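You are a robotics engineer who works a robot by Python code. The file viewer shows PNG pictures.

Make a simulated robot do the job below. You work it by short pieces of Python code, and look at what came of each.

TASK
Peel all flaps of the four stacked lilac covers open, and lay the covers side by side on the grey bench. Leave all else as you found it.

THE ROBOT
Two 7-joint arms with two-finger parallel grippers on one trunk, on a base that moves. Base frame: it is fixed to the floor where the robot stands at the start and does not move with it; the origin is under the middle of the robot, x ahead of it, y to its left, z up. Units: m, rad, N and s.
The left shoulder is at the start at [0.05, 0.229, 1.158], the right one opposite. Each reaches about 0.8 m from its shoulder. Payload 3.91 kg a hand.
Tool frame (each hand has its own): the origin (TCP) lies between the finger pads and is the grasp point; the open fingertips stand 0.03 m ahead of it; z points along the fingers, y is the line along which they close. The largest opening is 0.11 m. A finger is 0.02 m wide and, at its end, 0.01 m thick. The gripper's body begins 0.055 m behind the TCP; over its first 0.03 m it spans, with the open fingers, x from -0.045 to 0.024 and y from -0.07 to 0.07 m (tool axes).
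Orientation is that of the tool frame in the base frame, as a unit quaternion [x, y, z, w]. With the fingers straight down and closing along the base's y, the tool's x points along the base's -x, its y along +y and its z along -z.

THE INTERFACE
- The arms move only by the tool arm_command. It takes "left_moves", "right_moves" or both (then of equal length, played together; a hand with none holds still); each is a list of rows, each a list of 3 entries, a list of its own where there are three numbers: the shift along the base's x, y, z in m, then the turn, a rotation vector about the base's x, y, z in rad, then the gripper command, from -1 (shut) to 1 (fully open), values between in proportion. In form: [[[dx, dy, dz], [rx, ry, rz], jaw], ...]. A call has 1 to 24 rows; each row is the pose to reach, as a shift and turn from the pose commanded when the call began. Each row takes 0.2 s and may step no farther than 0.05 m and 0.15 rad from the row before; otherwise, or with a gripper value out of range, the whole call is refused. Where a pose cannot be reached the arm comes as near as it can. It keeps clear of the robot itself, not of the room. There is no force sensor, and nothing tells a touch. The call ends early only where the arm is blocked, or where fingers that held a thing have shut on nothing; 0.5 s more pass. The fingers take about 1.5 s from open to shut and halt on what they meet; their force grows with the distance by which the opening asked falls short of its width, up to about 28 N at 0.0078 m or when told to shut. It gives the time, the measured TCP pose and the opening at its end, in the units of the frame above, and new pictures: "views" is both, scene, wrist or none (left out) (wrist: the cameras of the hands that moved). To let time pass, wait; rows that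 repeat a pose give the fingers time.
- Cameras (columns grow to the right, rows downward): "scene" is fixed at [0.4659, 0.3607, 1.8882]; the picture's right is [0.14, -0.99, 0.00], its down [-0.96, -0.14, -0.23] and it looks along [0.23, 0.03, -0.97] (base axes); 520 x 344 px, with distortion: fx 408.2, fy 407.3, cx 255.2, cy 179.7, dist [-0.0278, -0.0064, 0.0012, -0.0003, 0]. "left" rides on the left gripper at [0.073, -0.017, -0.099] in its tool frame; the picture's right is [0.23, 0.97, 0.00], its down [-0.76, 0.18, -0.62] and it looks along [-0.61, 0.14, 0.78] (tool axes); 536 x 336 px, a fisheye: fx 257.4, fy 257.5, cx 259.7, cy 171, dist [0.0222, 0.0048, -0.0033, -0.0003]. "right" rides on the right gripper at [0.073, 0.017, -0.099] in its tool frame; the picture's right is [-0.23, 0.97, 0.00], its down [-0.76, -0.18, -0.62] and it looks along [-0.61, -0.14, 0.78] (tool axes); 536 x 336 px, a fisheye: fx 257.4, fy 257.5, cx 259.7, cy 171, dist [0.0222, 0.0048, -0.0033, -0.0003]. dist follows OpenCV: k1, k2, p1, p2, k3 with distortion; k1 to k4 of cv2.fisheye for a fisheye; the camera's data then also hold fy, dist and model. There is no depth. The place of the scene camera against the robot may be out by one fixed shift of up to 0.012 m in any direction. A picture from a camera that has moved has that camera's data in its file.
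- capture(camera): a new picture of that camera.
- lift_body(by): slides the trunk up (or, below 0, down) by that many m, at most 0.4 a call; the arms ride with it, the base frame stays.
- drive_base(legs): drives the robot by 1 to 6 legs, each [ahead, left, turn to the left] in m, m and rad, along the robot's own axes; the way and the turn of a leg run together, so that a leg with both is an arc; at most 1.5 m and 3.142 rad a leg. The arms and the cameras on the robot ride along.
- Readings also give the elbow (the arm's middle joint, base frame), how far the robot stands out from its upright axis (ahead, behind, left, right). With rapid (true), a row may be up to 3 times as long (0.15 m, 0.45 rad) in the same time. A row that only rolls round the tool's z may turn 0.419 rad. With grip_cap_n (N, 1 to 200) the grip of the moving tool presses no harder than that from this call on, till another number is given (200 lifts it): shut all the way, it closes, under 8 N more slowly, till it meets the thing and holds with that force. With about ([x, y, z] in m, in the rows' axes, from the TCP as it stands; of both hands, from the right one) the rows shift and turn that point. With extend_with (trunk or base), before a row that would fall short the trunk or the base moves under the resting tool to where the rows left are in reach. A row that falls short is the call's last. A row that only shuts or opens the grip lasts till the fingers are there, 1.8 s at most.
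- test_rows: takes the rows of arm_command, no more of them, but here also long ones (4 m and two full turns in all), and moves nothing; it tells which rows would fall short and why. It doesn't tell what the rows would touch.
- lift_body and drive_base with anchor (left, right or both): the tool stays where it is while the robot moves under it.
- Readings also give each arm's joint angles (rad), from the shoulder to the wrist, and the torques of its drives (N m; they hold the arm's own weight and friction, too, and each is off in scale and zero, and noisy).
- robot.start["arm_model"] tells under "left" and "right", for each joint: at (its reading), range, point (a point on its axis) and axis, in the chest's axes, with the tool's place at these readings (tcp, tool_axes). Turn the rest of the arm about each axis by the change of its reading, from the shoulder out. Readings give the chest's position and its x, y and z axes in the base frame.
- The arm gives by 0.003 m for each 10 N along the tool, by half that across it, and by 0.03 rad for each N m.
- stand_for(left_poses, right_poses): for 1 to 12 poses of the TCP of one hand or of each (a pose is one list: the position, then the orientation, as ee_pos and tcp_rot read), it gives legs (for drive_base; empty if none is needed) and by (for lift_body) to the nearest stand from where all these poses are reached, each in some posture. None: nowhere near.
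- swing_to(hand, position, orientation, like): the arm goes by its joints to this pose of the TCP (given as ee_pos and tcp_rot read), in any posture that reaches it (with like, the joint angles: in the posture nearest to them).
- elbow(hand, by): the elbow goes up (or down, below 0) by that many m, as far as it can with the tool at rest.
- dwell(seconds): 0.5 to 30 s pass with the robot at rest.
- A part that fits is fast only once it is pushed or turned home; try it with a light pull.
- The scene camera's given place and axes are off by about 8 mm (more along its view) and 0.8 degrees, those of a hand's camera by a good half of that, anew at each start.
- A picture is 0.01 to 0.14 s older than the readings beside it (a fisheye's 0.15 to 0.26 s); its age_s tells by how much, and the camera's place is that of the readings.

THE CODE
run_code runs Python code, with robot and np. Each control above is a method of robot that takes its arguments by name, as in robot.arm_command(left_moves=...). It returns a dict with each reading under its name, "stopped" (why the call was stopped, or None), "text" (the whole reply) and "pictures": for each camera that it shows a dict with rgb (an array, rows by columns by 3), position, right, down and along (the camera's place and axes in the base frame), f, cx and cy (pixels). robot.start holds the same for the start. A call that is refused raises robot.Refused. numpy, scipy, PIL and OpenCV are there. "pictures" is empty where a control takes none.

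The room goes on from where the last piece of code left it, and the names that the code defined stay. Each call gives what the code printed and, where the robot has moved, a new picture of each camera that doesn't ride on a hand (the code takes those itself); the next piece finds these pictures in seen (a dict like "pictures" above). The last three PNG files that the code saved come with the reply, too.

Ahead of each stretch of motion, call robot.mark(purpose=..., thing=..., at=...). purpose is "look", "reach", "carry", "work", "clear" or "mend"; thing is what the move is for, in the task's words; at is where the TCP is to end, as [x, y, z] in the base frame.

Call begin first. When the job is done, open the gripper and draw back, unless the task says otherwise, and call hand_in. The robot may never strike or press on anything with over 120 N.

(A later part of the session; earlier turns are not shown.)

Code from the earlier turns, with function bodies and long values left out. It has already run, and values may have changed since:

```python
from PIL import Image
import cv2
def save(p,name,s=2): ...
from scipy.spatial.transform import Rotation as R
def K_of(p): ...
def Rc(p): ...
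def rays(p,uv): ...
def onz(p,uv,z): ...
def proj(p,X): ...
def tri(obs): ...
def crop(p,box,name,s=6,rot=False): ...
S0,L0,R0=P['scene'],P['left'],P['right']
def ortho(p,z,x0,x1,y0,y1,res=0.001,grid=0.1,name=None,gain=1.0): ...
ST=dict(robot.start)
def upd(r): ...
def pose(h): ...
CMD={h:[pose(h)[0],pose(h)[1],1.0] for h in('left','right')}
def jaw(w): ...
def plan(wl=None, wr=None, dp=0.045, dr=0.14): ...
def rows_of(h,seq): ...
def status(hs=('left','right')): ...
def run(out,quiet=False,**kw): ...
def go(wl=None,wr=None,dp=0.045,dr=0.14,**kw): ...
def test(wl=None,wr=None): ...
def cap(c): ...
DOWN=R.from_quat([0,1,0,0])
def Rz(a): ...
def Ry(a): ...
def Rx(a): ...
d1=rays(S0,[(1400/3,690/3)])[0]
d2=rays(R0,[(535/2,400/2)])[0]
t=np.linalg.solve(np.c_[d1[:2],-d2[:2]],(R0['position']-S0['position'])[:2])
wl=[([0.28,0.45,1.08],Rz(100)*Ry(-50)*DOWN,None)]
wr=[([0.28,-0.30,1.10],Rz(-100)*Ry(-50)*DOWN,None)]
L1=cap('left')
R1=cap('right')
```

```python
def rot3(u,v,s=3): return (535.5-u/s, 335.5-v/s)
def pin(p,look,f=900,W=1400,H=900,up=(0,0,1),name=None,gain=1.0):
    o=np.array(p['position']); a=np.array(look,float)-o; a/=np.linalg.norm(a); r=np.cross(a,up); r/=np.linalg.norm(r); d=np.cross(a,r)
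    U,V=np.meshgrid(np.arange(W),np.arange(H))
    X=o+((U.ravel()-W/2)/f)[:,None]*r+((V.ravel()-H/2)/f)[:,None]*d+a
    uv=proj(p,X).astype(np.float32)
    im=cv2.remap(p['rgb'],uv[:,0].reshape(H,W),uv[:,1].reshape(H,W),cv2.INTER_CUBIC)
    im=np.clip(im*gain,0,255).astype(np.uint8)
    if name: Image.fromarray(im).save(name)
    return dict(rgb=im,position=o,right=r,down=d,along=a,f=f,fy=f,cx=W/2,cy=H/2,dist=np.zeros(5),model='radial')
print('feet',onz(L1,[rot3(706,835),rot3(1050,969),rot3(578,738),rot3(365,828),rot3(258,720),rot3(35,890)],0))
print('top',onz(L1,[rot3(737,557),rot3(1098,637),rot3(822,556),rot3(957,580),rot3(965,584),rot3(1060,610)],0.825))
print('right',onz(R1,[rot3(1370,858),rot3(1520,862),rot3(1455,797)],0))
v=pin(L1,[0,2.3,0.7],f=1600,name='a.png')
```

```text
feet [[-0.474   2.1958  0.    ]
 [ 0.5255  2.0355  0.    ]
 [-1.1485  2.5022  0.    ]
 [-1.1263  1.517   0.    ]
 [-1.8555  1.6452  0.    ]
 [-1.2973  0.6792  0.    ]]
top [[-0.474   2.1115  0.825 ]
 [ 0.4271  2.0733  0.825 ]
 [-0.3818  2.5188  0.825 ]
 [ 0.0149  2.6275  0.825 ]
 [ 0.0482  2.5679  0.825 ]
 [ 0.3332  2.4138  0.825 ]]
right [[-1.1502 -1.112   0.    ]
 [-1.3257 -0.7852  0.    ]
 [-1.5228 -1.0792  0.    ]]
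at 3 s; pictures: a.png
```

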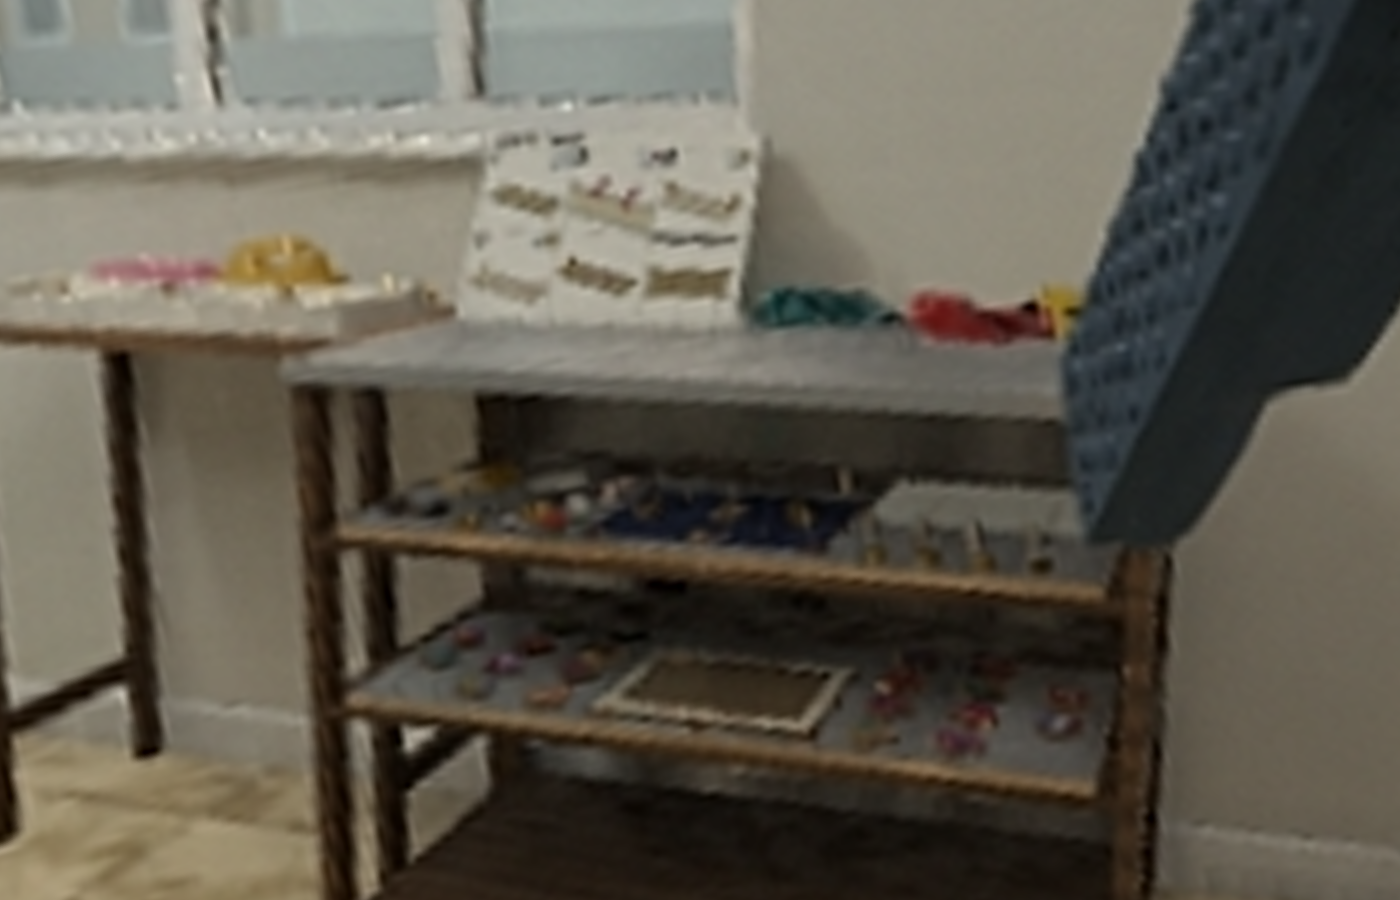

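```python
from scipy.optimize import least_squares
AM={h:{k:np.array(v,float) for k,v in robot.start['arm_model'][h].items()} for h in('left','right')}
def fk(h,q):
    m=AM[h]; Rm=np.eye(3); t=np.zeros(3); pts=[]
    for i in range(7):
        pts.append(Rm@m['point'][i]+t)
        a=m['axis'][i]/np.linalg.norm(m['axis'][i]); Ri=cv2.Rodrigues(a*(q[i]-m['at'][i]))[0]
        t=t+Rm@(m['point'][i]-Ri@m['point'][i]); Rm=Rm@Ri
    return Rm@m['tcp']+t, Rm@m['tool_axes'].T, np.array(pts)
def chest(): return np.array(ST['chest position']),np.array(ST['chest axes']).T
for h in('left','right'):
    p,Rm,pts=fk(h,ST[h+'_joint angles']); c,A=chest(); print(c+A@p,pose(h)[0],(R.from_matrix(A@Rm)*pose(h)[1].inv()).magnitude())
def ik(h,p,r,q0,ch=None,w=0.002):
    c,A=ch or chest(); pl=A.T@(np.array(p)-c); Rl=A.T@r.as_matrix(); lo,hi=AM[h]['range'].T
    q0=np.clip(q0,lo+0.031,hi-0.031)
    def f(q):
        pp,Rm,_=fk(h,q); return np.r_[pp-pl,0.3*cv2.Rodrigues(Rm@Rl.T)[0].ravel(),w*(q-q0)]
    s=least_squares(f,q0,bounds=(lo+0.03,hi-0.03),max_nfev=60)
    return s.x,float(np.linalg.norm(s.fun[:6])),(A@fk(h,s.x)[2].T).T+c
a,b=onz(S0,[(1119/3-.33,892/3-.33),(12/3-.33,517/3-.33)],0.83)
ang=np.degrees(np.arctan2(b[1]-a[1],b[0]-a[0]))-90; print(a,b,ang)
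O=np.array([a[0],a[1],0]); RT=Rz(ang)
def T(u,v=None,z=None): return O+RT.apply(u if v is None else [u,v,z])
def Ti(p): return RT.inv().apply(np.array(p)-O)
cs=[(240+338/7-.5,135+172/7-.5),(240+938/7-.5,135+362/7-.5),(240+812/7-.5,135+815/7-.5),(240+193/7-.5,135+612/7-.5)]
for z in(0.86,0.88): print(Ti(onz(S0,cs,z)))
print(tri([(S0,cs[2]),(R0,rot3(521,491))]),tri([(S0,cs[3]),(R0,rot3(200,507))]))
print('block',Ti(onz(S0,np.array([(217,292),(391,348),(338,472),(162,411)])/3-.5,0.87)))
print(tri([(S0,(162/3-.5,411/3-.5)),(L1,rot3(1470,842))]),tri([(S0,(338/3-.5,472/3-.5)),(L1,rot3(1530,928))]))
print(ST['stands out'])
```

```text
[0.2811 0.4495 1.0801] [0.28   0.4484 1.0794] 0.0018627322722934202
[ 0.2804 -0.2985  1.1034] [ 0.2805 -0.2997  1.1032] 0.0002858983257749775
[0.4554 0.0618 0.83  ] [0.6366 1.0731 0.83  ] -10.157723840319406
[[0.267  0.3089 0.86  ]
 [0.2674 0.0768 0.86  ]
 [0.0929 0.0776 0.86  ]
 [0.0925 0.3093 0.86  ]]
[[0.261  0.3087 0.88  ]
 [0.2614 0.081  0.88  ]
 [0.0902 0.0819 0.88  ]
 [0.0899 0.309  0.88  ]]
(array([0.5586, 0.1257, 0.8709]), [0.001548383143880545, 0.0015483831438804763]) (array([0.5966, 0.352 , 0.8754]), [0.0029744515078365123, 0.0029744515078365067])
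block [[0.248  0.9167 0.87  ]
 [0.247  0.7452 0.87  ]
 [0.1258 0.7448 0.87  ]
 [0.1286 0.9158 0.87  ]]
(array([0.7364, 0.9414, 0.8764]), [0.006846058197490816, 0.006846058197490666]) (array([0.7039, 0.7754, 0.8762]), [0.0072385991712364305, 0.007238599171236399])
[0.36, 0.295, 0.519, 0.482]
at 3 s; pictures: none, as the robot has not moved
```

```python
def ori(z,x):
    z=np.array(z,float); z/=np.linalg.norm(z); x=np.array(x,float); x-=z*(x@z); x/=np.linalg.norm(x)
    return R.from_matrix(np.c_[x,np.cross(z,x),z])
ch=(T(-0.43,0.35,1.158),RT.as_matrix())
rng=np.random.default_rng(0)
def sols(h,p,r,ch=None,n=12):
    out=[]
    for i in range(n):
        lo,hi=AM[h]['range'].T
        q0=np.array(ST[h+'_joint angles']) if i==0 else rng.uniform(lo,hi)*0.6
        q,e,pts=ik(h,p,r,q0,ch)
        if e<0.003: out.append(q); print(i,q.round(2),'elb',Ti(pts[3]).round(2))
    return out
for x in([0,1,0],[0,0,1],[0,-1,0],[0,0,-1]):
    print('cam',x); sols('right',T(0.03,0.195,0.875),RT*ori([1,0,0],x),ch,5)
print('left'); sols('left',T(0.14,0.2,0.9),RT*Rz(-30)*Ry(-20)*DOWN,ch,5)
```

```text
cam [0, 1, 0]
1 [ 0.46  0.75 -1.33  1.99  2.13  1.23  0.19] elb [-0.27 -0.08  0.95]
2 [-0.34 -0.31 -0.04  1.99 -2.54  0.11 -2.47] elb [-0.46  0.22  0.87]
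3 [-0.34 -0.37  0.    1.99  0.92 -0.16  0.31] elb [-0.46  0.23  0.88]
4 [-0.33 -0.2  -0.11  1.99 -0.41 -0.1   1.75] elb [-0.46  0.19  0.86]
cam [0, 0, 1]
0 [-0.34 -0.33 -0.03  1.99 -2.42  0.12 -1.03] elb [-0.46  0.22  0.87]
1 [-0.34 -0.31 -0.04  1.99 -2.5   0.12 -0.95] elb [-0.46  0.22  0.87]
2 [-0.34 -0.37  0.    1.99 -2.22  0.16 -1.26] elb [-0.46  0.23  0.88]
3 [-0.22  0.21 -0.41  1.99 -1.22 -0.47 -1.85] elb [-0.43  0.06  0.86]
4 [ 0.36  0.73 -1.21  1.99 -1.04 -1.17 -1.42] elb [-0.29 -0.07  0.93]
cam [0, -1, 0]
1 [ 0.06  0.58 -0.83  1.99 -1.14 -0.91 -0.01] elb [-0.35 -0.04  0.89]
2 [-0.34 -0.29 -0.05  1.99  0.49 -0.1  -2.35] elb [-0.46  0.21  0.87]
3 [ 0.15  0.64 -0.96  1.99 -1.11 -1.    0.05] elb [-0.33 -0.05  0.9 ]
4 [ 0.41  0.74 -1.27  1.99 -1.03 -1.2   0.17] elb [-0.28 -0.07  0.94]
cam [0, 0, -1]
1 [-0.27  0.09 -0.32  1.99 -1.2  -0.35  1.18] elb [-0.44  0.1   0.85]
3 [ 0.23  0.68 -1.05  1.99  2.05  1.06 -1.48] elb [-0.31 -0.06  0.91]
4 [-0.34 -0.37  0.    1.99  0.91 -0.16 -1.26] elb [-0.46  0.23  0.88]
left
1 [ 1.12 -0.37 -0.89  0.73  0.54 -1.4   0.34] elb [-0.12  0.45  1.05]
2 [ 1.12 -0.37 -0.88  0.73  0.53 -1.4   0.34] elb [-0.12  0.45  1.05]
3 [ 1.28 -0.29 -1.29  0.73  0.95 -1.28  0.47] elb [-0.1   0.47  1.08]
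4 [ 1.12 -0.37 -0.89  0.73  0.54 -1.4   0.34] elb [-0.12  0.45  1.05]
at 3 s; pictures: none, as the robot has not moved
```

```python
def leg_to(x,y,th,frm=None):
    x0,y0,t0=frm if frm is not None else ST['robot x, y, heading']
    d=R.from_euler('z',-t0).apply([x-x0,y-y0,0])[:2]; w=(th-t0+np.pi)%(2*np.pi)-np.pi
    V=np.eye(2) if abs(w)<1e-6 else np.array([[np.sin(w),-(1-np.cos(w))],[1-np.cos(w),np.sin(w)]])/w
    a=np.linalg.solve(V,d); return [float(a[0]),float(a[1]),float(w)]
def sync(hs=('left','right')):
    for h in hs: CMD[h][0],CMD[h][1]=pose(h)
def drive(legs,**kw):
    r=upd(robot.drive_base(legs=legs,**kw)); sync()
    print('stopped',r['stopped'],ST['robot x, y, heading'],'t',ST['time_s']); return r
def mark(p,t,at): robot.mark(purpose=p,thing=t,at=[float(v) for v in at])
TH=np.radians(ang)
mark('reach','stack of lilac covers',T(0.0,0.195,0.885))
b=T(-0.43,0.35,0)
drive([leg_to(b[0],b[1],TH)])
status()
for x in([0,-1,0],[0,1,0]):
    test(wr=[(T(-0.05,0.17,1.0),RT*ori([1,0,-0.5],x),0.0),(T(0.0,0.195,0.885),RT*ori([1,0,0],x),0.0)])
```

```text
stopped None [0.0938, 0.4728, -0.169] t 8.1
left pos [0.4463 0.8679 1.081 ] err [0. 0. 0.] rerr [0. 0. 0.] w 0.1099 
   q [-0.154, 2.368, 0.017, 2.358, -1.578, 1.649, -0.559] tau [7.02, 7.99, 3.49, -2.56, -0.48, 0.54, -0.03] elb [0.2728, 0.8977, 1.3761]
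right pos [0.3202 0.1323 1.1035] err [0. 0. 0.] rerr [0. 0. 0.] w 0.1102 
   q [2.519, 0.668, -2.313, 2.342, -1.157, 1.958, -0.126] tau [12.01, -1.62, 3.12, -1.62, -0.16, 0.7, 0.08] elb [0.2274, 0.0356, 1.355]
t 8.1 base [0.0938, 0.4728, -0.169] chest [0.0945, 0.475, 1.1582]
right hand would fall short: row 1, 2 (row 1: joint 4 at its end (1 is at the shoulder); short by 0.093 m and 1.449 rad; another posture of the arm reaches the last pose; with extend_with the robot looks for a place from which the rows are in reach)
right hand would fall short: row 1, 2 (row 1: joint 4 at its end (1 is at the shoulder); short by 0.117 m and 0.908 rad; another posture of the arm reaches the last pose; with extend_with the robot looks for a place from which the rows are in reach)
at 8 s; pictures: scene
```

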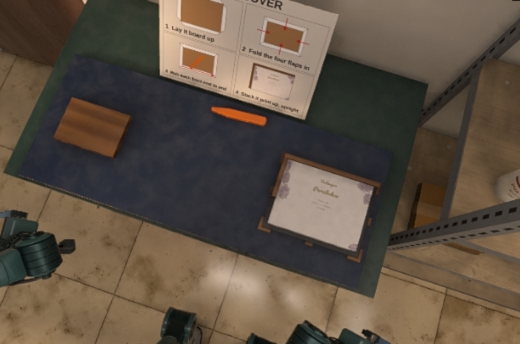

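```python
def jpath(h,q1,n=5,j=None,q0=None,show=True):
    q0=np.array(ST[h+'_joint angles']) if q0 is None else np.array(q0); c,A=chest(); W=[]
    for k in range(1,n+1):
        p,Rm,pts=fk(h,q0+(q1-q0)*k/n); W.append((c+A@p,R.from_matrix(A@Rm),None if j is None else CMD[h][2]+(j-CMD[h][2])*k/n))
        if show: print(Ti(c+A@p).round(3),'z',RT.inv().apply(A@Rm[:,2]).round(2),'elb',Ti(c+A@pts[3]).round(2))
    return W
RP=RT*ori([1,0,0],[0,-1,0])
q1,e,_=ik('right',T(0.0,0.195,0.885),RP,[0.5,0.75,-1.4,2.0,-1.03,-1.3,0.2]); print(q1,e)
W=jpath('right',q1,6,0.0); W[-1]=(T(0.0,0.195,0.885),RP,0.0)
test(wr=W)
```

```text
[ 0.4659  0.7762 -1.4164  2.0904 -1.0292 -1.3435  0.165 ] 2.011604878557909e-06
[-0.147  0.159  0.992] z [-0.22 -0.22 -0.95] elb [-0.16 -0.07  1.29]
[-0.16   0.289  0.954] z [-0.32  0.41 -0.85] elb [-0.13 -0.07  1.21]
[-0.137  0.382  0.974] z [-0.18  0.88 -0.44] elb [-0.13 -0.08  1.13]
[-0.068  0.397  0.993] z [ 0.27  0.96 -0.03] elb [-0.16 -0.08  1.06]
[0.    0.325 0.962] z [0.78 0.62 0.12] elb [-0.2  -0.08  0.99]
[0.    0.195 0.885] z [1. 0. 0.] elb [-0.27 -0.09  0.95]
right hand would fall short: row 5, 6 (row 5: joint 2, 6 at its end (1 is at the shoulder); short by 0.052 m and 2.897 rad; another posture of the arm reaches the last pose; with extend_with the robot looks for a place from which the rows are in reach)
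at 8 s; pictures: scene
```

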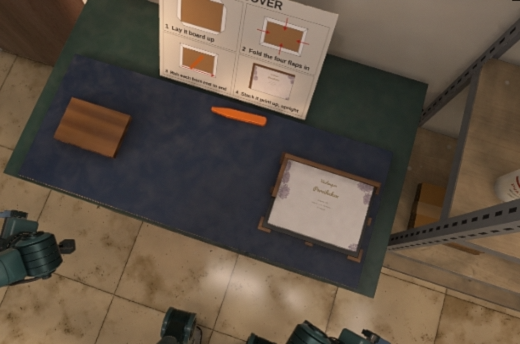

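```python
def rows_of(h,seq):
    p0,r0,_=CMD[h]; out=[]; last=np.zeros(3)
    for p,r,j in seq:
        v=(r*r0.inv()).as_rotvec(); n=np.linalg.norm(v)
        if n>1e-6:
            v2=v*(1-2*np.pi/n)
            if np.linalg.norm(v2-last)<np.linalg.norm(v-last): v=v2
        last=v; out.append([(p-p0).tolist(),v.tolist(),float(np.clip(j,-1,1))])
    return out
W=jpath('right',q1,16,0.0,show=False); W[-1]=(T(0.0,0.195,0.885),RP,0.0)
test(wr=W)
```

```text
every row is in reach
at 8 s; pictures: scene
```

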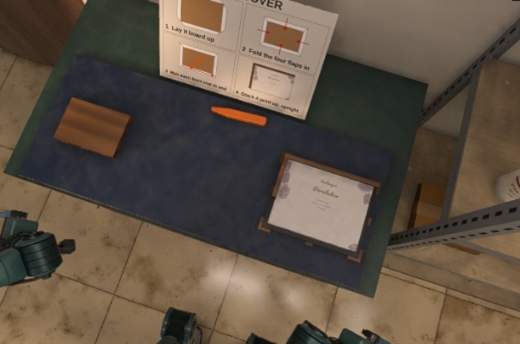

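```python
tg=T(-0.01,0.195,0.905)
q1,e,_=ik('right',tg,RP,q1)
W=jpath('right',q1,16,0.0,show=False); W[-1]=(tg,RP,0.0)
def resample(h,W,dp=0.045,dr=0.13):
    # even rows along a dense path
    fine=plan(**{'w'+h[0]:W},dp=dp/8,dr=dr/8)[h]
    out=[];last=CMD[h]
    for i,w in enumerate(fine):
        nx=fine[min(i+1,len(fine)-1)]
        if i==len(fine)-1 or np.linalg.norm(nx[0]-last[0])>dp or (nx[1]*last[1].inv()).magnitude()>dr: out.append(w); last=w
    return {h:out}
o=resample('right',W); print(len(o['right']))
mark('reach','stack of lilac covers',tg)
run(o)
R2=cap('right')
save(R2,'a.png',3)
v=pin(R2,T(0.1,0.195,0.865),f=900,name='b.png')
```

```text
34
right pos [0.4798 0.2573 0.9013] err [-0.0001  0.0018 -0.0037] rerr [ 0.002 -0.    -0.001] w 0.0541 
   q [0.445, 0.791, -1.393, 2.168, -1.021, -1.363, 0.106] tau [9.43, 2.8, 3.22, 3.31, -0.99, -0.02, 0.07] elb [0.1704, 0.0197, 0.9504]
t 16.1 base [0.0938, 0.473, -0.169] chest [0.0947, 0.4754, 1.1582]
at 16 s; pictures: scene, a.png, b.png
```

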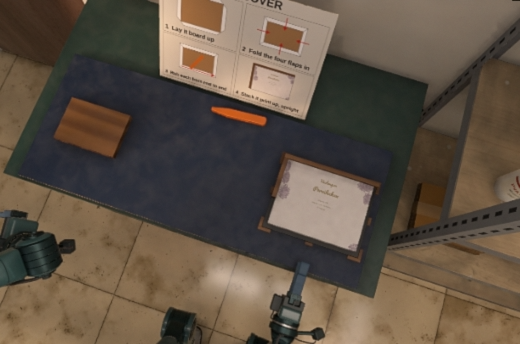

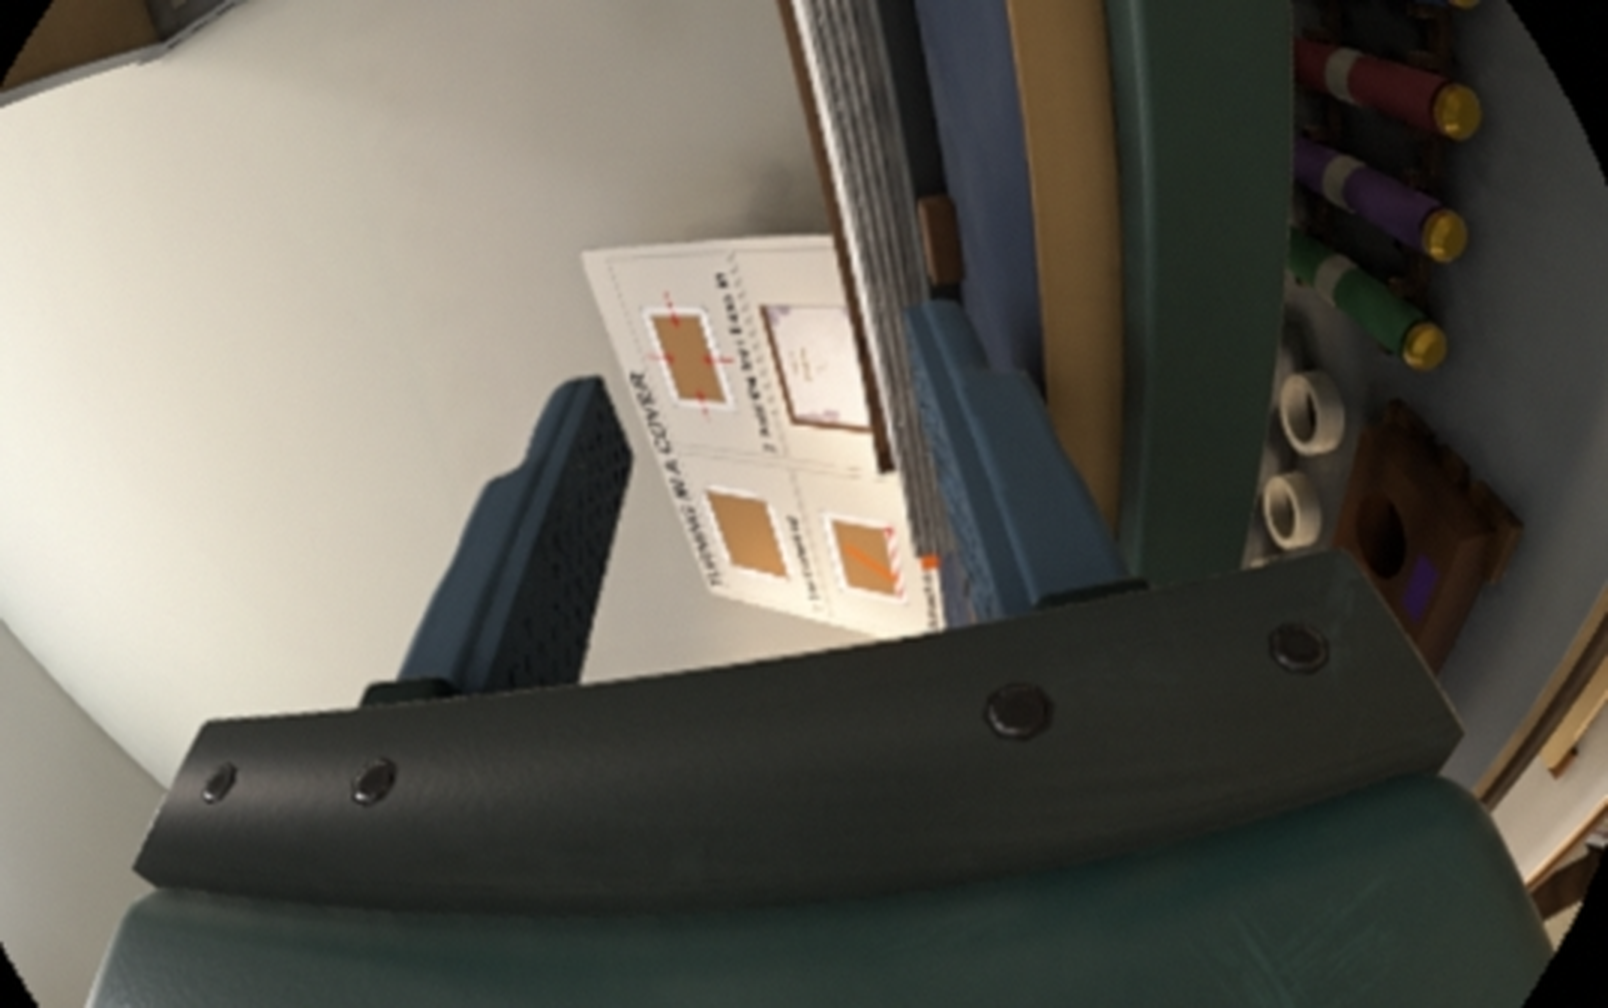

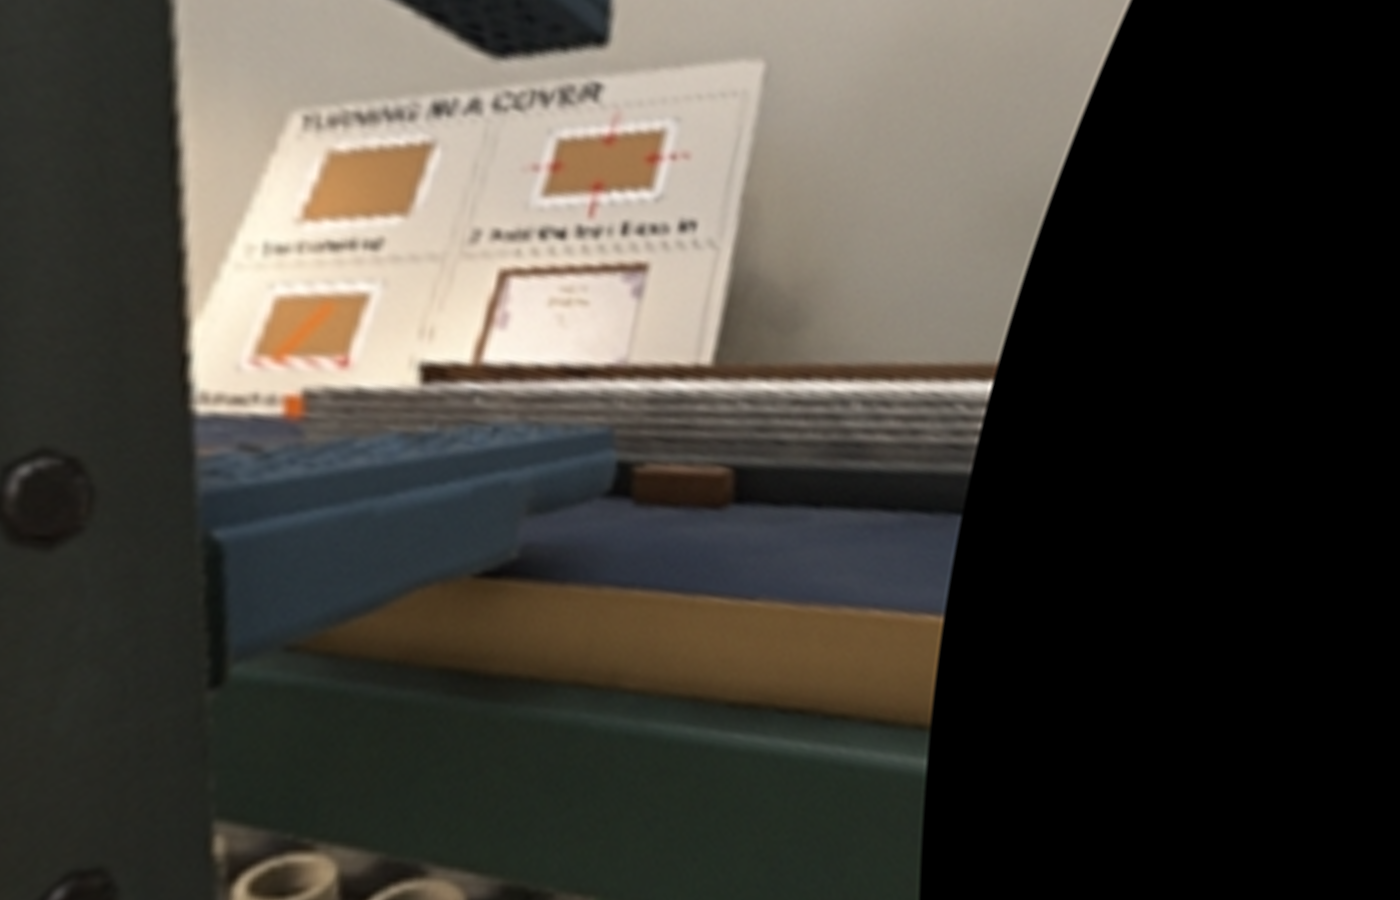

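```python
def capn(c,n=4):
    ps=[cap(c) for i in range(n)]; p=dict(ps[-1]); p['rgb']=np.mean([q['rgb'] for q in ps],0).round().astype(np.uint8); return p
def rect(p,fn,a0,a1,b0,b1,res,ga,gb,name=None,gain=1.0,gam=1.0):
    # columns a0->a1, rows b0->b1 ; fn(a,b)->Nx3 base
    sa=np.sign(a1-a0); sb=np.sign(b1-b0)
    A,B=np.meshgrid(np.arange(a0,a1,sa*res),np.arange(b0,b1,sb*res))
    uv=proj(p,fn(A.ravel(),B.ravel())).astype(np.float32)
    im=cv2.remap(p['rgb'],uv[:,0].reshape(A.shape),uv[:,1].reshape(A.shape),cv2.INTER_CUBIC)
    im=np.clip(255*(im/255.)**gam*gain,0,255).astype(np.uint8); ov=im.copy()
    if ga:
        for a in np.arange(np.ceil(min(a0,a1)/ga)*ga,max(a0,a1),ga):
            c=int(round(abs(a-a0)/res)); cv2.line(ov,(c,0),(c,im.shape[0]),(0,255,255),1)
            for I in(im,ov): cv2.putText(I,'%.2f'%a,(c+2,12),0,0.4,(255,255,0),1)
        for b in np.arange(np.ceil(min(b0,b1)/gb)*gb,max(b0,b1),gb):
            r=int(round(abs(b-b0)/res)); cv2.line(ov,(0,r),(im.shape[1],r),(0,255,255),1)
            for I in(im,ov): cv2.putText(I,'%.3f'%b,(2,r-2),0,0.4,(255,255,0),1)
    im=cv2.addWeighted(im,0.7,ov,0.3,0)
    if name: Image.fromarray(im).save(name)
    return im
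def front(p,u,v0,v1,z0,z1,name,res=0.0002,**k): return rect(p,lambda a,b:T(np.c_[np.full(len(a),u),a,b]),v1,v0,z1,z0,res,0.02,0.01,name,**k)
def top(p,z,u0,u1,v0,v1,name,res=0.0003,g=0.02,**k): return rect(p,lambda a,b:T(np.c_[b,a,np.full(len(a),z)]),v1,v0,u1,u0,res,g,g,name,**k)
R2=capn('right'); S2=capn('scene')
print(Ti(R2['position']))
def s3(u,v,s=3): return (u/s-.5,v/s-.5)
X,e=tri([(S0,cs[3]),(v,(303,390))]); print('corner',Ti(X),e)
X,e=tri([(S0,(240+503/7-.5,135+781/7-.5)),(v,(727,470))]); print('stop',Ti(X),e)
front(R2,0.088,0.11,0.34,0.83,0.91,'a.png',res=0.00016,gam=0.7)
top(R0,0.85,-0.05,0.2,-0.02,0.4,'b.png',gam=0.7)
top(S2,0.88,-0.15,0.32,-0.02,0.4,'c.png',res=0.0005,gam=0.7)
print(robot.capture(camera='scene')['text'])
```

```text
[-0.1093  0.1234  0.8845]
corner [0.0905 0.3084 0.8791] [0.000767030040791058, 0.0007670300407912359]
stop [0.0706 0.1826 0.8631] [0.0035371570571223524, 0.0035371570571223385]
taken
at 16 s; pictures: a.png, b.png, c.png
```

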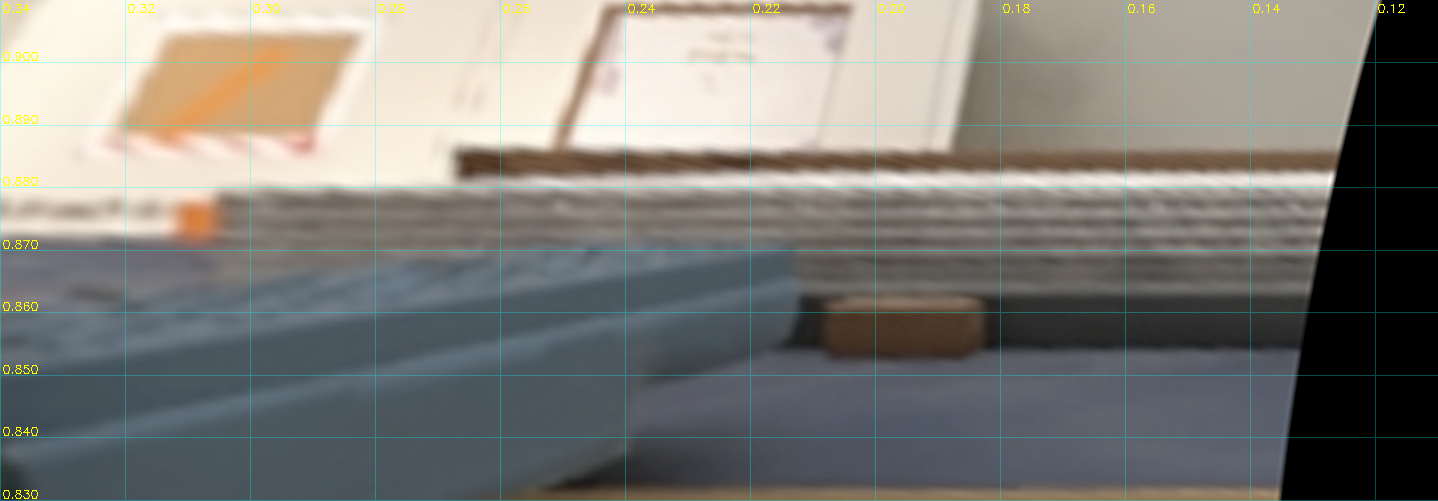

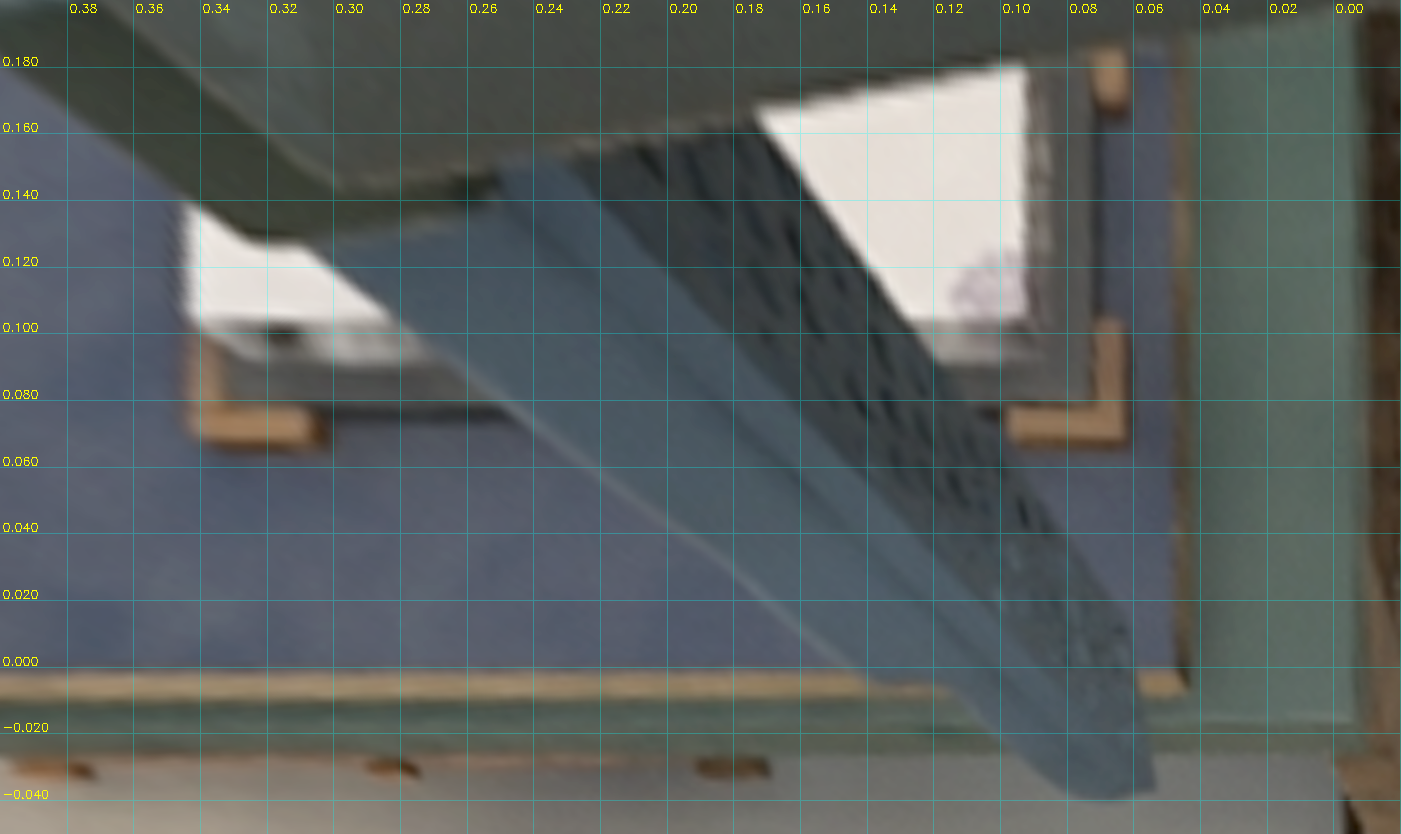

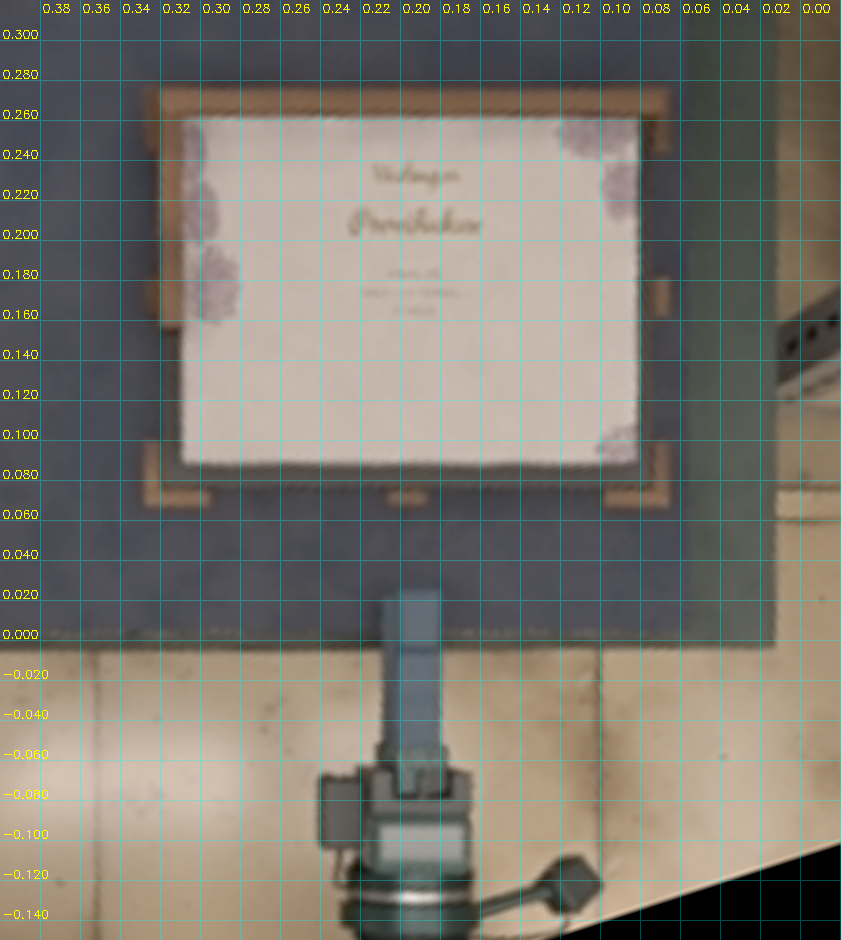

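```python
def tips(p0,r0,w): return np.array([p0+r0.apply([x,y*w/2,0.03]) for y in(-1,1) for x in(0.01,-0.01)])
pr0=(np.array(robot.start['right_ee_pos']),R.from_quat(robot.start['right_tcp_rot']))
pl0=(np.array(robot.start['left_ee_pos']),R.from_quat(robot.start['left_tcp_rot']))
def zoomgrid(items,name,hw=24,s=10,gam=0.6):
    tiles=[]
    for p,uvs in items:
        c=np.round(np.mean(uvs,0)).astype(int); x0,y0=c-hw
        im=np.array(Image.fromarray(p['rgb']).crop((x0,y0,x0+2*hw,y0+2*hw)).resize((2*hw*s,2*hw*s),Image.BICUBIC))
        im=(255*(im/255.)**gam).astype(np.uint8)
        for u,v in uvs: cv2.circle(im,(int((u-x0+.5)*s),int((v-y0+.5)*s)),3,(255,0,0),-1)
        cv2.putText(im,'%d,%d'%(x0,y0),(2,14),0,0.5,(255,255,0),1); tiles.append(im)
    while len(tiles)%3: tiles.append(tiles[0]*0)
    Image.fromarray(np.vstack([np.hstack(tiles[i:i+3]) for i in range(0,len(tiles),3)])).save(name)
a=proj(R0,tips(*pr0,0.11)); b=proj(R2,tips(*pose('right'),0.0541)); c=proj(L0,tips(*pl0,0.11))
print(a,b,c)
zoomgrid([(R0,a[:2]),(R1,a[2:]),(R2,b[:2]),(R2,b[2:]),(L1,c[:2]),(L1,c[2:])],'a.png')
for p,(p0,r0) in((R0,pr0),(R2,pose('right')),(L0,pl0)): print(r0.inv().apply(p['position']-p0), r0.inv().apply(p['along']))
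```

```text
[[167.8861 142.5758]
 [180.6079 167.9458]
 [352.6657 104.233 ]
 [353.8971 134.5481]] [[210.8237 129.1051]
 [221.4377 156.5844]
 [304.2999 109.5815]
 [308.8577 139.6709]] [[168.8402 102.2835]
 [167.5489 132.6404]
 [353.07   140.1721]
 [340.4321 165.5834]]
[ 0.0744  0.0174 -0.0976] [-0.6049 -0.1427  0.7834]
[ 0.0734  0.0167 -0.0988] [-0.6066 -0.1417  0.7823]
[ 0.0736 -0.0182 -0.0985] [-0.6071  0.1413  0.782 ]
at 16 s; pictures: a.png
```

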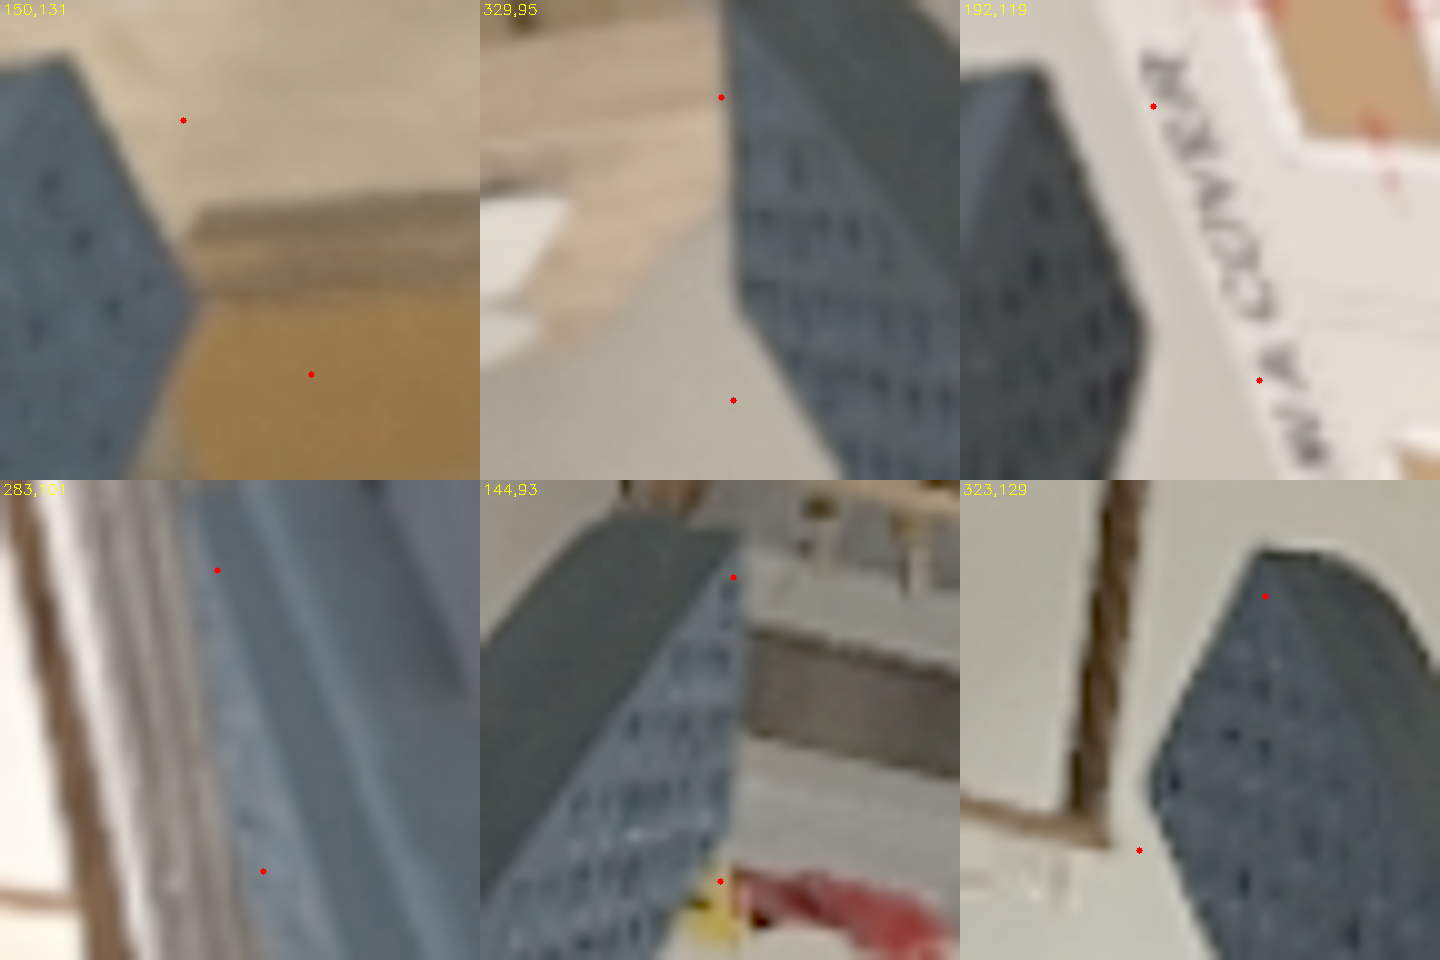

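```python
CAMN={}
for h,p,(p0,r0) in(('right',R2,pose('right')),('left',L0,pl0)):
    CAMN[h]=[np.array([0.0733,0.017 if h=='right' else -0.017,-0.0988]), R.from_matrix(r0.inv().as_matrix()@Rc(p))]
def camtool(h,d,rv=(0,0,0)):
    p=dict(R0); M=(R.from_rotvec(rv)*CAMN[h][1]).as_matrix(); p.update(position=CAMN[h][0]+d,right=M[:,0],down=M[:,1],along=M[:,2]); return p
FO={'right':[(0.1102,-1,1,(156.5,136.0)),(0.1102,-1,-1,(169.2,161.0)),(0.1102,1,1,(352.6,95.0)),(0.1102,1,-1,(354.2,124.5)),(0.0541,-1,1,(200,125.0)),(0.0541,-1,-1,(210.5,151.5)),(0.0541,1,1,(301.2,103.5))],
'left':[(0.11,-1,1,(169.8,97.8)),(0.11,-1,-1,(168.5,127.5)),(0.11,1,1,(352.3,135.5)),(0.11,1,-1,(341.0,159.5))]}
for h in FO:
    def f(x):
        p=camtool(h,x[:3],x[3:6])
        X=[[sx*(0.01+x[6]),sy*(w/2+x[7]),0.03+x[8]] for w,sy,sx,_ in FO[h]]
        return np.r_[((proj(p,X)-np.array([o[3] for o in FO[h]]))/0.5).ravel(),x[:3]/0.003,x[3:6]/0.005,x[6]/0.001,x[7]/0.002,x[8]/0.002]
    s=least_squares(f,np.zeros(9)); print(h,s.x,s.fun.round(1))
```

```text
right [-0.0065  0.002   0.0031 -0.0002 -0.0015 -0.0025 -0.0008  0.0012 -0.0014] [ 0.4  0.3  0.  -0.6  0.  -0.4 -0.6  0.2 -0.3  0.2  0.2  0.5  0.4 -0.1
 -2.2  0.7  1.  -0.  -0.3 -0.5 -0.8  0.6 -0.7]
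left [-0.0018 -0.0008 -0.0013 -0.0015 -0.0007  0.0029 -0.0004 -0.0002  0.0006] [ 0.   0.4 -0.  -0.7  0.5 -0.3 -0.6  0.7 -0.6 -0.3 -0.4 -0.3 -0.1  0.6
 -0.4 -0.1  0.3]
at 16 s; pictures: none, as the robot has not moved
```

```python
def f(x):
    res=[]
    for i,h in enumerate(('right','left')):
        y=x[6*i:6*i+6]; p=camtool(h,y[:3],y[3:6])
        X=[[sx*(0.01+x[12]),sy*(w/2+x[13]),0.03+x[14]] for w,sy,sx,_ in FO[h]]
        res+= [((proj(p,X)-np.array([o[3] for o in FO[h]]))/0.5).ravel(),y[:3]/0.003,y[3:6]/0.005]
    return np.r_[np.concatenate(res),x[12]/0.001,x[13]/0.001,x[14]/0.001]
s=least_squares(f,np.zeros(15)); print(s.x,s.fun.round(1))
COR={'right':s.x[:6],'left':s.x[6:12]}
def fix(p,h):
    p=dict(p); raw=p.get('raw',(p['position'],Rc(p))); p['raw']=raw; p['h']=h
    Rt=R.from_matrix(raw[1])*CAMN[h][1].inv(); M=(Rt*R.from_rotvec(COR[h][3:])*CAMN[h][1]).as_matrix()
    p['tool']=(raw[0]-Rt.apply(CAMN[h][0]),Rt)
    p.update(position=raw[0]+Rt.apply(COR[h][:3]),right=M[:,0],down=M[:,1],along=M[:,2]); return p
def shot(c,n=3):
    p=capn(c,n); return p if c=='scene' else fix(p,c)
R0,R1,R2=[fix(p,'right') for p in(R0,R1,R2)]; L0,L1=[fix(p,'left') for p in(L0,L1)]
p0,r0=R2['tool']
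rect(R2,lambda a,b:p0+r0.apply(np.c_[np.full(len(a),0.0095),b,a]),-0.08,0.05,-0.08,0.08,0.0002,0.01,0.01,'a.png',gam=0.6)
# table edge lines from two views: solve (u,z)
def line_uz(obs):
    A=[];b=[]
    for p,uv in obs:
        d=RT.inv().apply(rays(p,uv)[0]); o=Ti(p['position']); n=np.array([d[2],-d[0]]); n/=np.linalg.norm(n); A.append(n); b.append(n@o[[0,2]])
    return np.linalg.lstsq(np.array(A),np.array(b),rcond=None)[0]
print('mat top edge',line_uz([(R2,s3(1026,200)),(R0,rot3(300,650))]))
print('mat bottom edge',line_uz([(R2,s3(1116,200)),(R0,rot3(300,663))]))
print('table edge',line_uz([(R2,s3(1147,200)),(R0,rot3(600,686))]))
print('table lower edge',line_uz([(R2,s3(1291,200)),(R0,rot3(600,703))]))
print('stack top edge',line_uz([(R2,s3(832,100)),(R0,rot3(490,496))]))
print('plate bottom edge',line_uz([(R2,s3(930,100)),(R0,rot3(260,541))]))
front(R2,0.088,0.11,0.34,0.83,0.91,'b.png',res=0.00016,gam=0.7)
```

```text
[-0.0065  0.0019  0.0048 -0.0003 -0.0024 -0.0029 -0.0005 -0.0013 -0.0046
 -0.002   0.0004  0.0026 -0.0006  0.001  -0.    ] [ 0.2 -0.2  0.3 -0.1 -0.  -0.8 -0.7  0.9 -0.2 -0.3  0.6  1.   0.  -0.4
 -2.2  0.6  1.6 -0.1 -0.5 -0.6 -0.2  1.4 -0.2 -1.8  0.3  0.6  0.1 -0.2
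 -0.2 -0.4 -1.5 -0.4  0.1  0.5 -0.6  1.  -0. ]
mat top edge [0.0027 0.8546]
mat bottom edge [0.0015 0.8412]
table edge [-0.0066  0.8397]
table lower edge [-0.0048  0.8147]
stack top edge [0.0846 0.8767]
plate bottom edge [0.075  0.8553]
at 16 s; pictures: a.png, b.png
```

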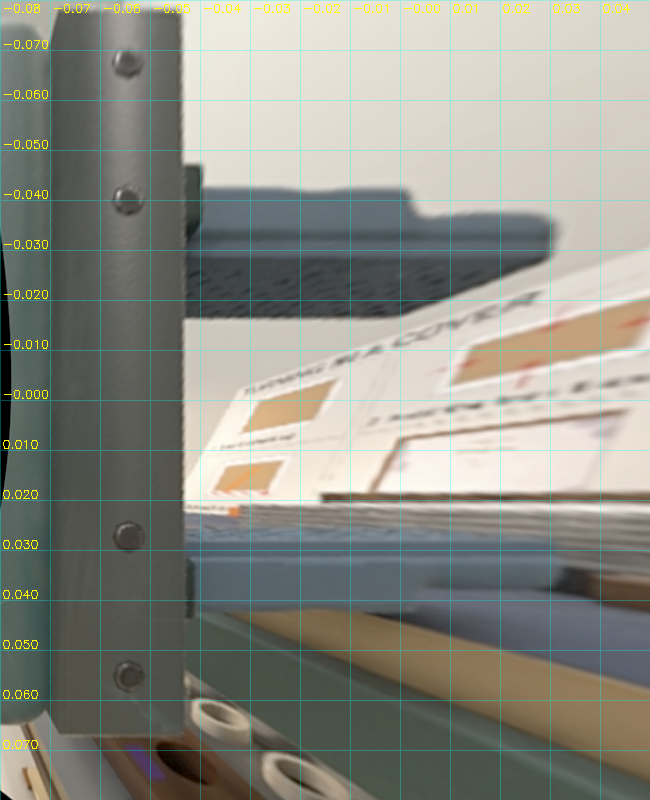

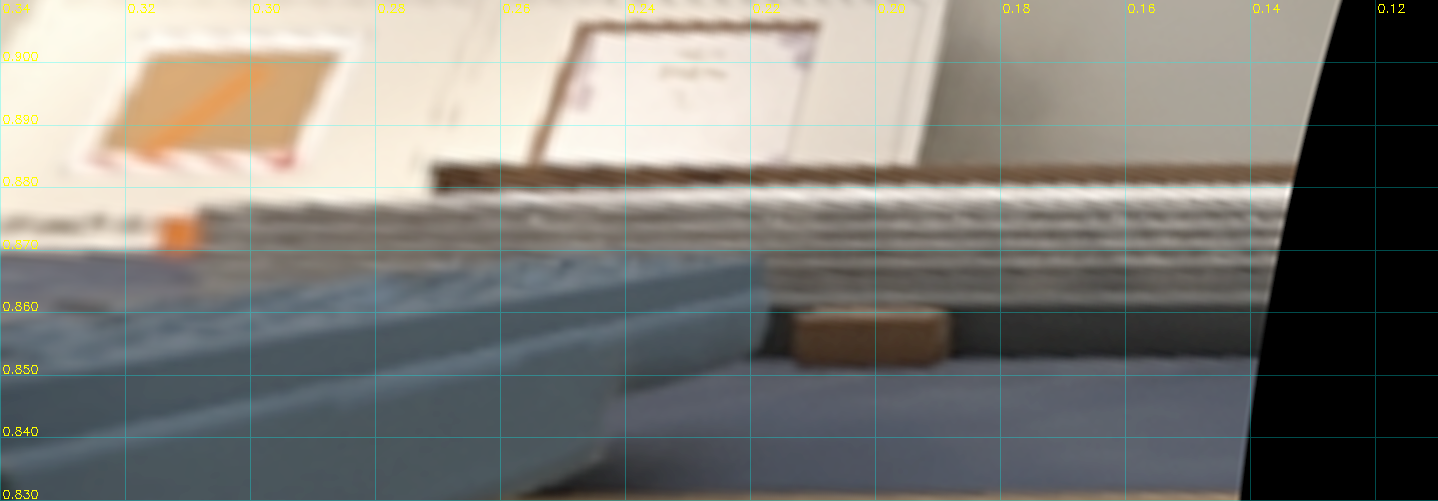

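```python
print(robot.capture(camera='scene').keys())
RD=RT*Rz(-60)*Ry(-30)*DOWN
def tcp_for(pt,r,off): return np.array(pt)-r.apply(off)
tg=tcp_for(T(0.16,0.2,0.887),RD,[0.0095,0,0.03]); print(Ti(tg))
q1,e,pts=ik('left',tg,RD,[1.4,0.0,-1.2,1.0,-2.0,1.2,-2.0]); print(q1,e,Ti(pts[3]))
sols('left',tg,RD,None,8)
W=[(T(0.08,0.45,1.0),RT*Rz(-20)*Ry(-20)*DOWN,-0.5),(tg+[0,0,0.03],RD,-1),(tg,RD,-1)]
r=test(wl=W); print(r.keys())
```

```text
dict_keys(['stopped', 'text', 'taken', 'pictures'])
[0.1566 0.2059 0.9177]
[ 1.5613 -0.0526 -1.844   1.0672 -1.5729  0.788  -2.972 ] 0.02863077859783716 [-0.0704  0.5386  1.1498]
1 [ 0.97 -0.37 -0.46  0.87  0.41 -1.39 -0.42] elb [-0.13  0.45  1.01]
2 [ 0.97 -0.37 -0.46  0.87  0.41 -1.39 -0.42] elb [-0.13  0.45  1.01]
3 [ 0.97 -0.37 -0.46  0.87  0.41 -1.39 -0.42] elb [-0.13  0.45  1.01]
5 [ 1.03 -0.29 -0.67  0.87  0.62 -1.34 -0.33] elb [-0.12  0.47  1.02]
7 [ 1.01 -0.31 -0.61  0.87 -2.58  1.36  2.79] elb [-0.12  0.47  1.02]
left hand would fall short: row 1, 2, 3 (row 1: joint 1, 2 at its end (1 is at the shoulder); short by 0.006 m and 0.017 rad; another posture of the arm reaches the last pose; with extend_with the robot looks for a place from which the rows are in reach)
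dict_keys(['stopped', 'text', 'left hand would fall short', 'pictures'])
at 16 s; pictures: scene
```

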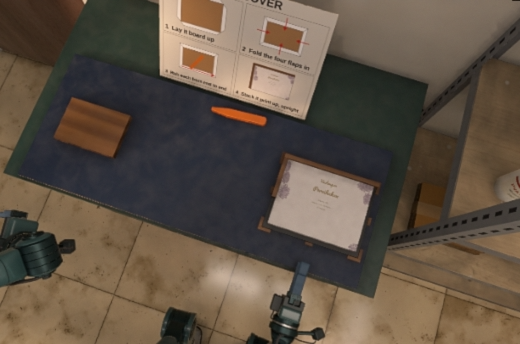

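```python
pre=tg+RT.apply([-0.02,0.05,0.07])
q1,e,pts=ik('left',pre,RD,[1.4,0.0,-1.3,1.0,1.1,-1.1,-0.2]); print(q1,e,Ti(pts[3]))
print(Ti(pose('left')[0]))
W=jpath('left',q1,10)
```

```text
[ 1.3495  0.092  -1.2355  1.2145  1.2486 -1.2555 -0.0006] 9.517738500061256e-06 [-0.0748  0.5838  1.0964]
[-0.1509  0.7922  1.0808]
[-0.134  0.748  1.023] z [-0.11  0.22 -0.97] elb [-0.36  0.84  1.32]
[-0.081  0.687  1.017] z [ 0.12 -0.36 -0.93] elb [-0.38  0.87  1.26]
[-0.009  0.65   1.053] z [ 0.42 -0.7  -0.57] elb [-0.37  0.88  1.19]
[0.066 0.649 1.095] z [ 0.66 -0.74 -0.16] elb [-0.35  0.88  1.13]
[0.138 0.658 1.108] z [ 0.83 -0.56  0.09] elb [-0.3   0.86  1.07]
[0.204 0.642 1.085] z [ 0.93 -0.37  0.08] elb [-0.25  0.83  1.04]
[0.249 0.576 1.044] z [ 0.94 -0.31 -0.12] elb [-0.19  0.78  1.02]
[0.256 0.469 1.008] z [ 0.83 -0.39 -0.4 ] elb [-0.14  0.72  1.03]
[0.216 0.351 0.989] z [ 0.58 -0.47 -0.66] elb [-0.1   0.65  1.06]
[0.137 0.256 0.988] z [ 0.25 -0.43 -0.87] elb [-0.07  0.58  1.1 ]
at 16 s; pictures: none, as the robot has not moved
```

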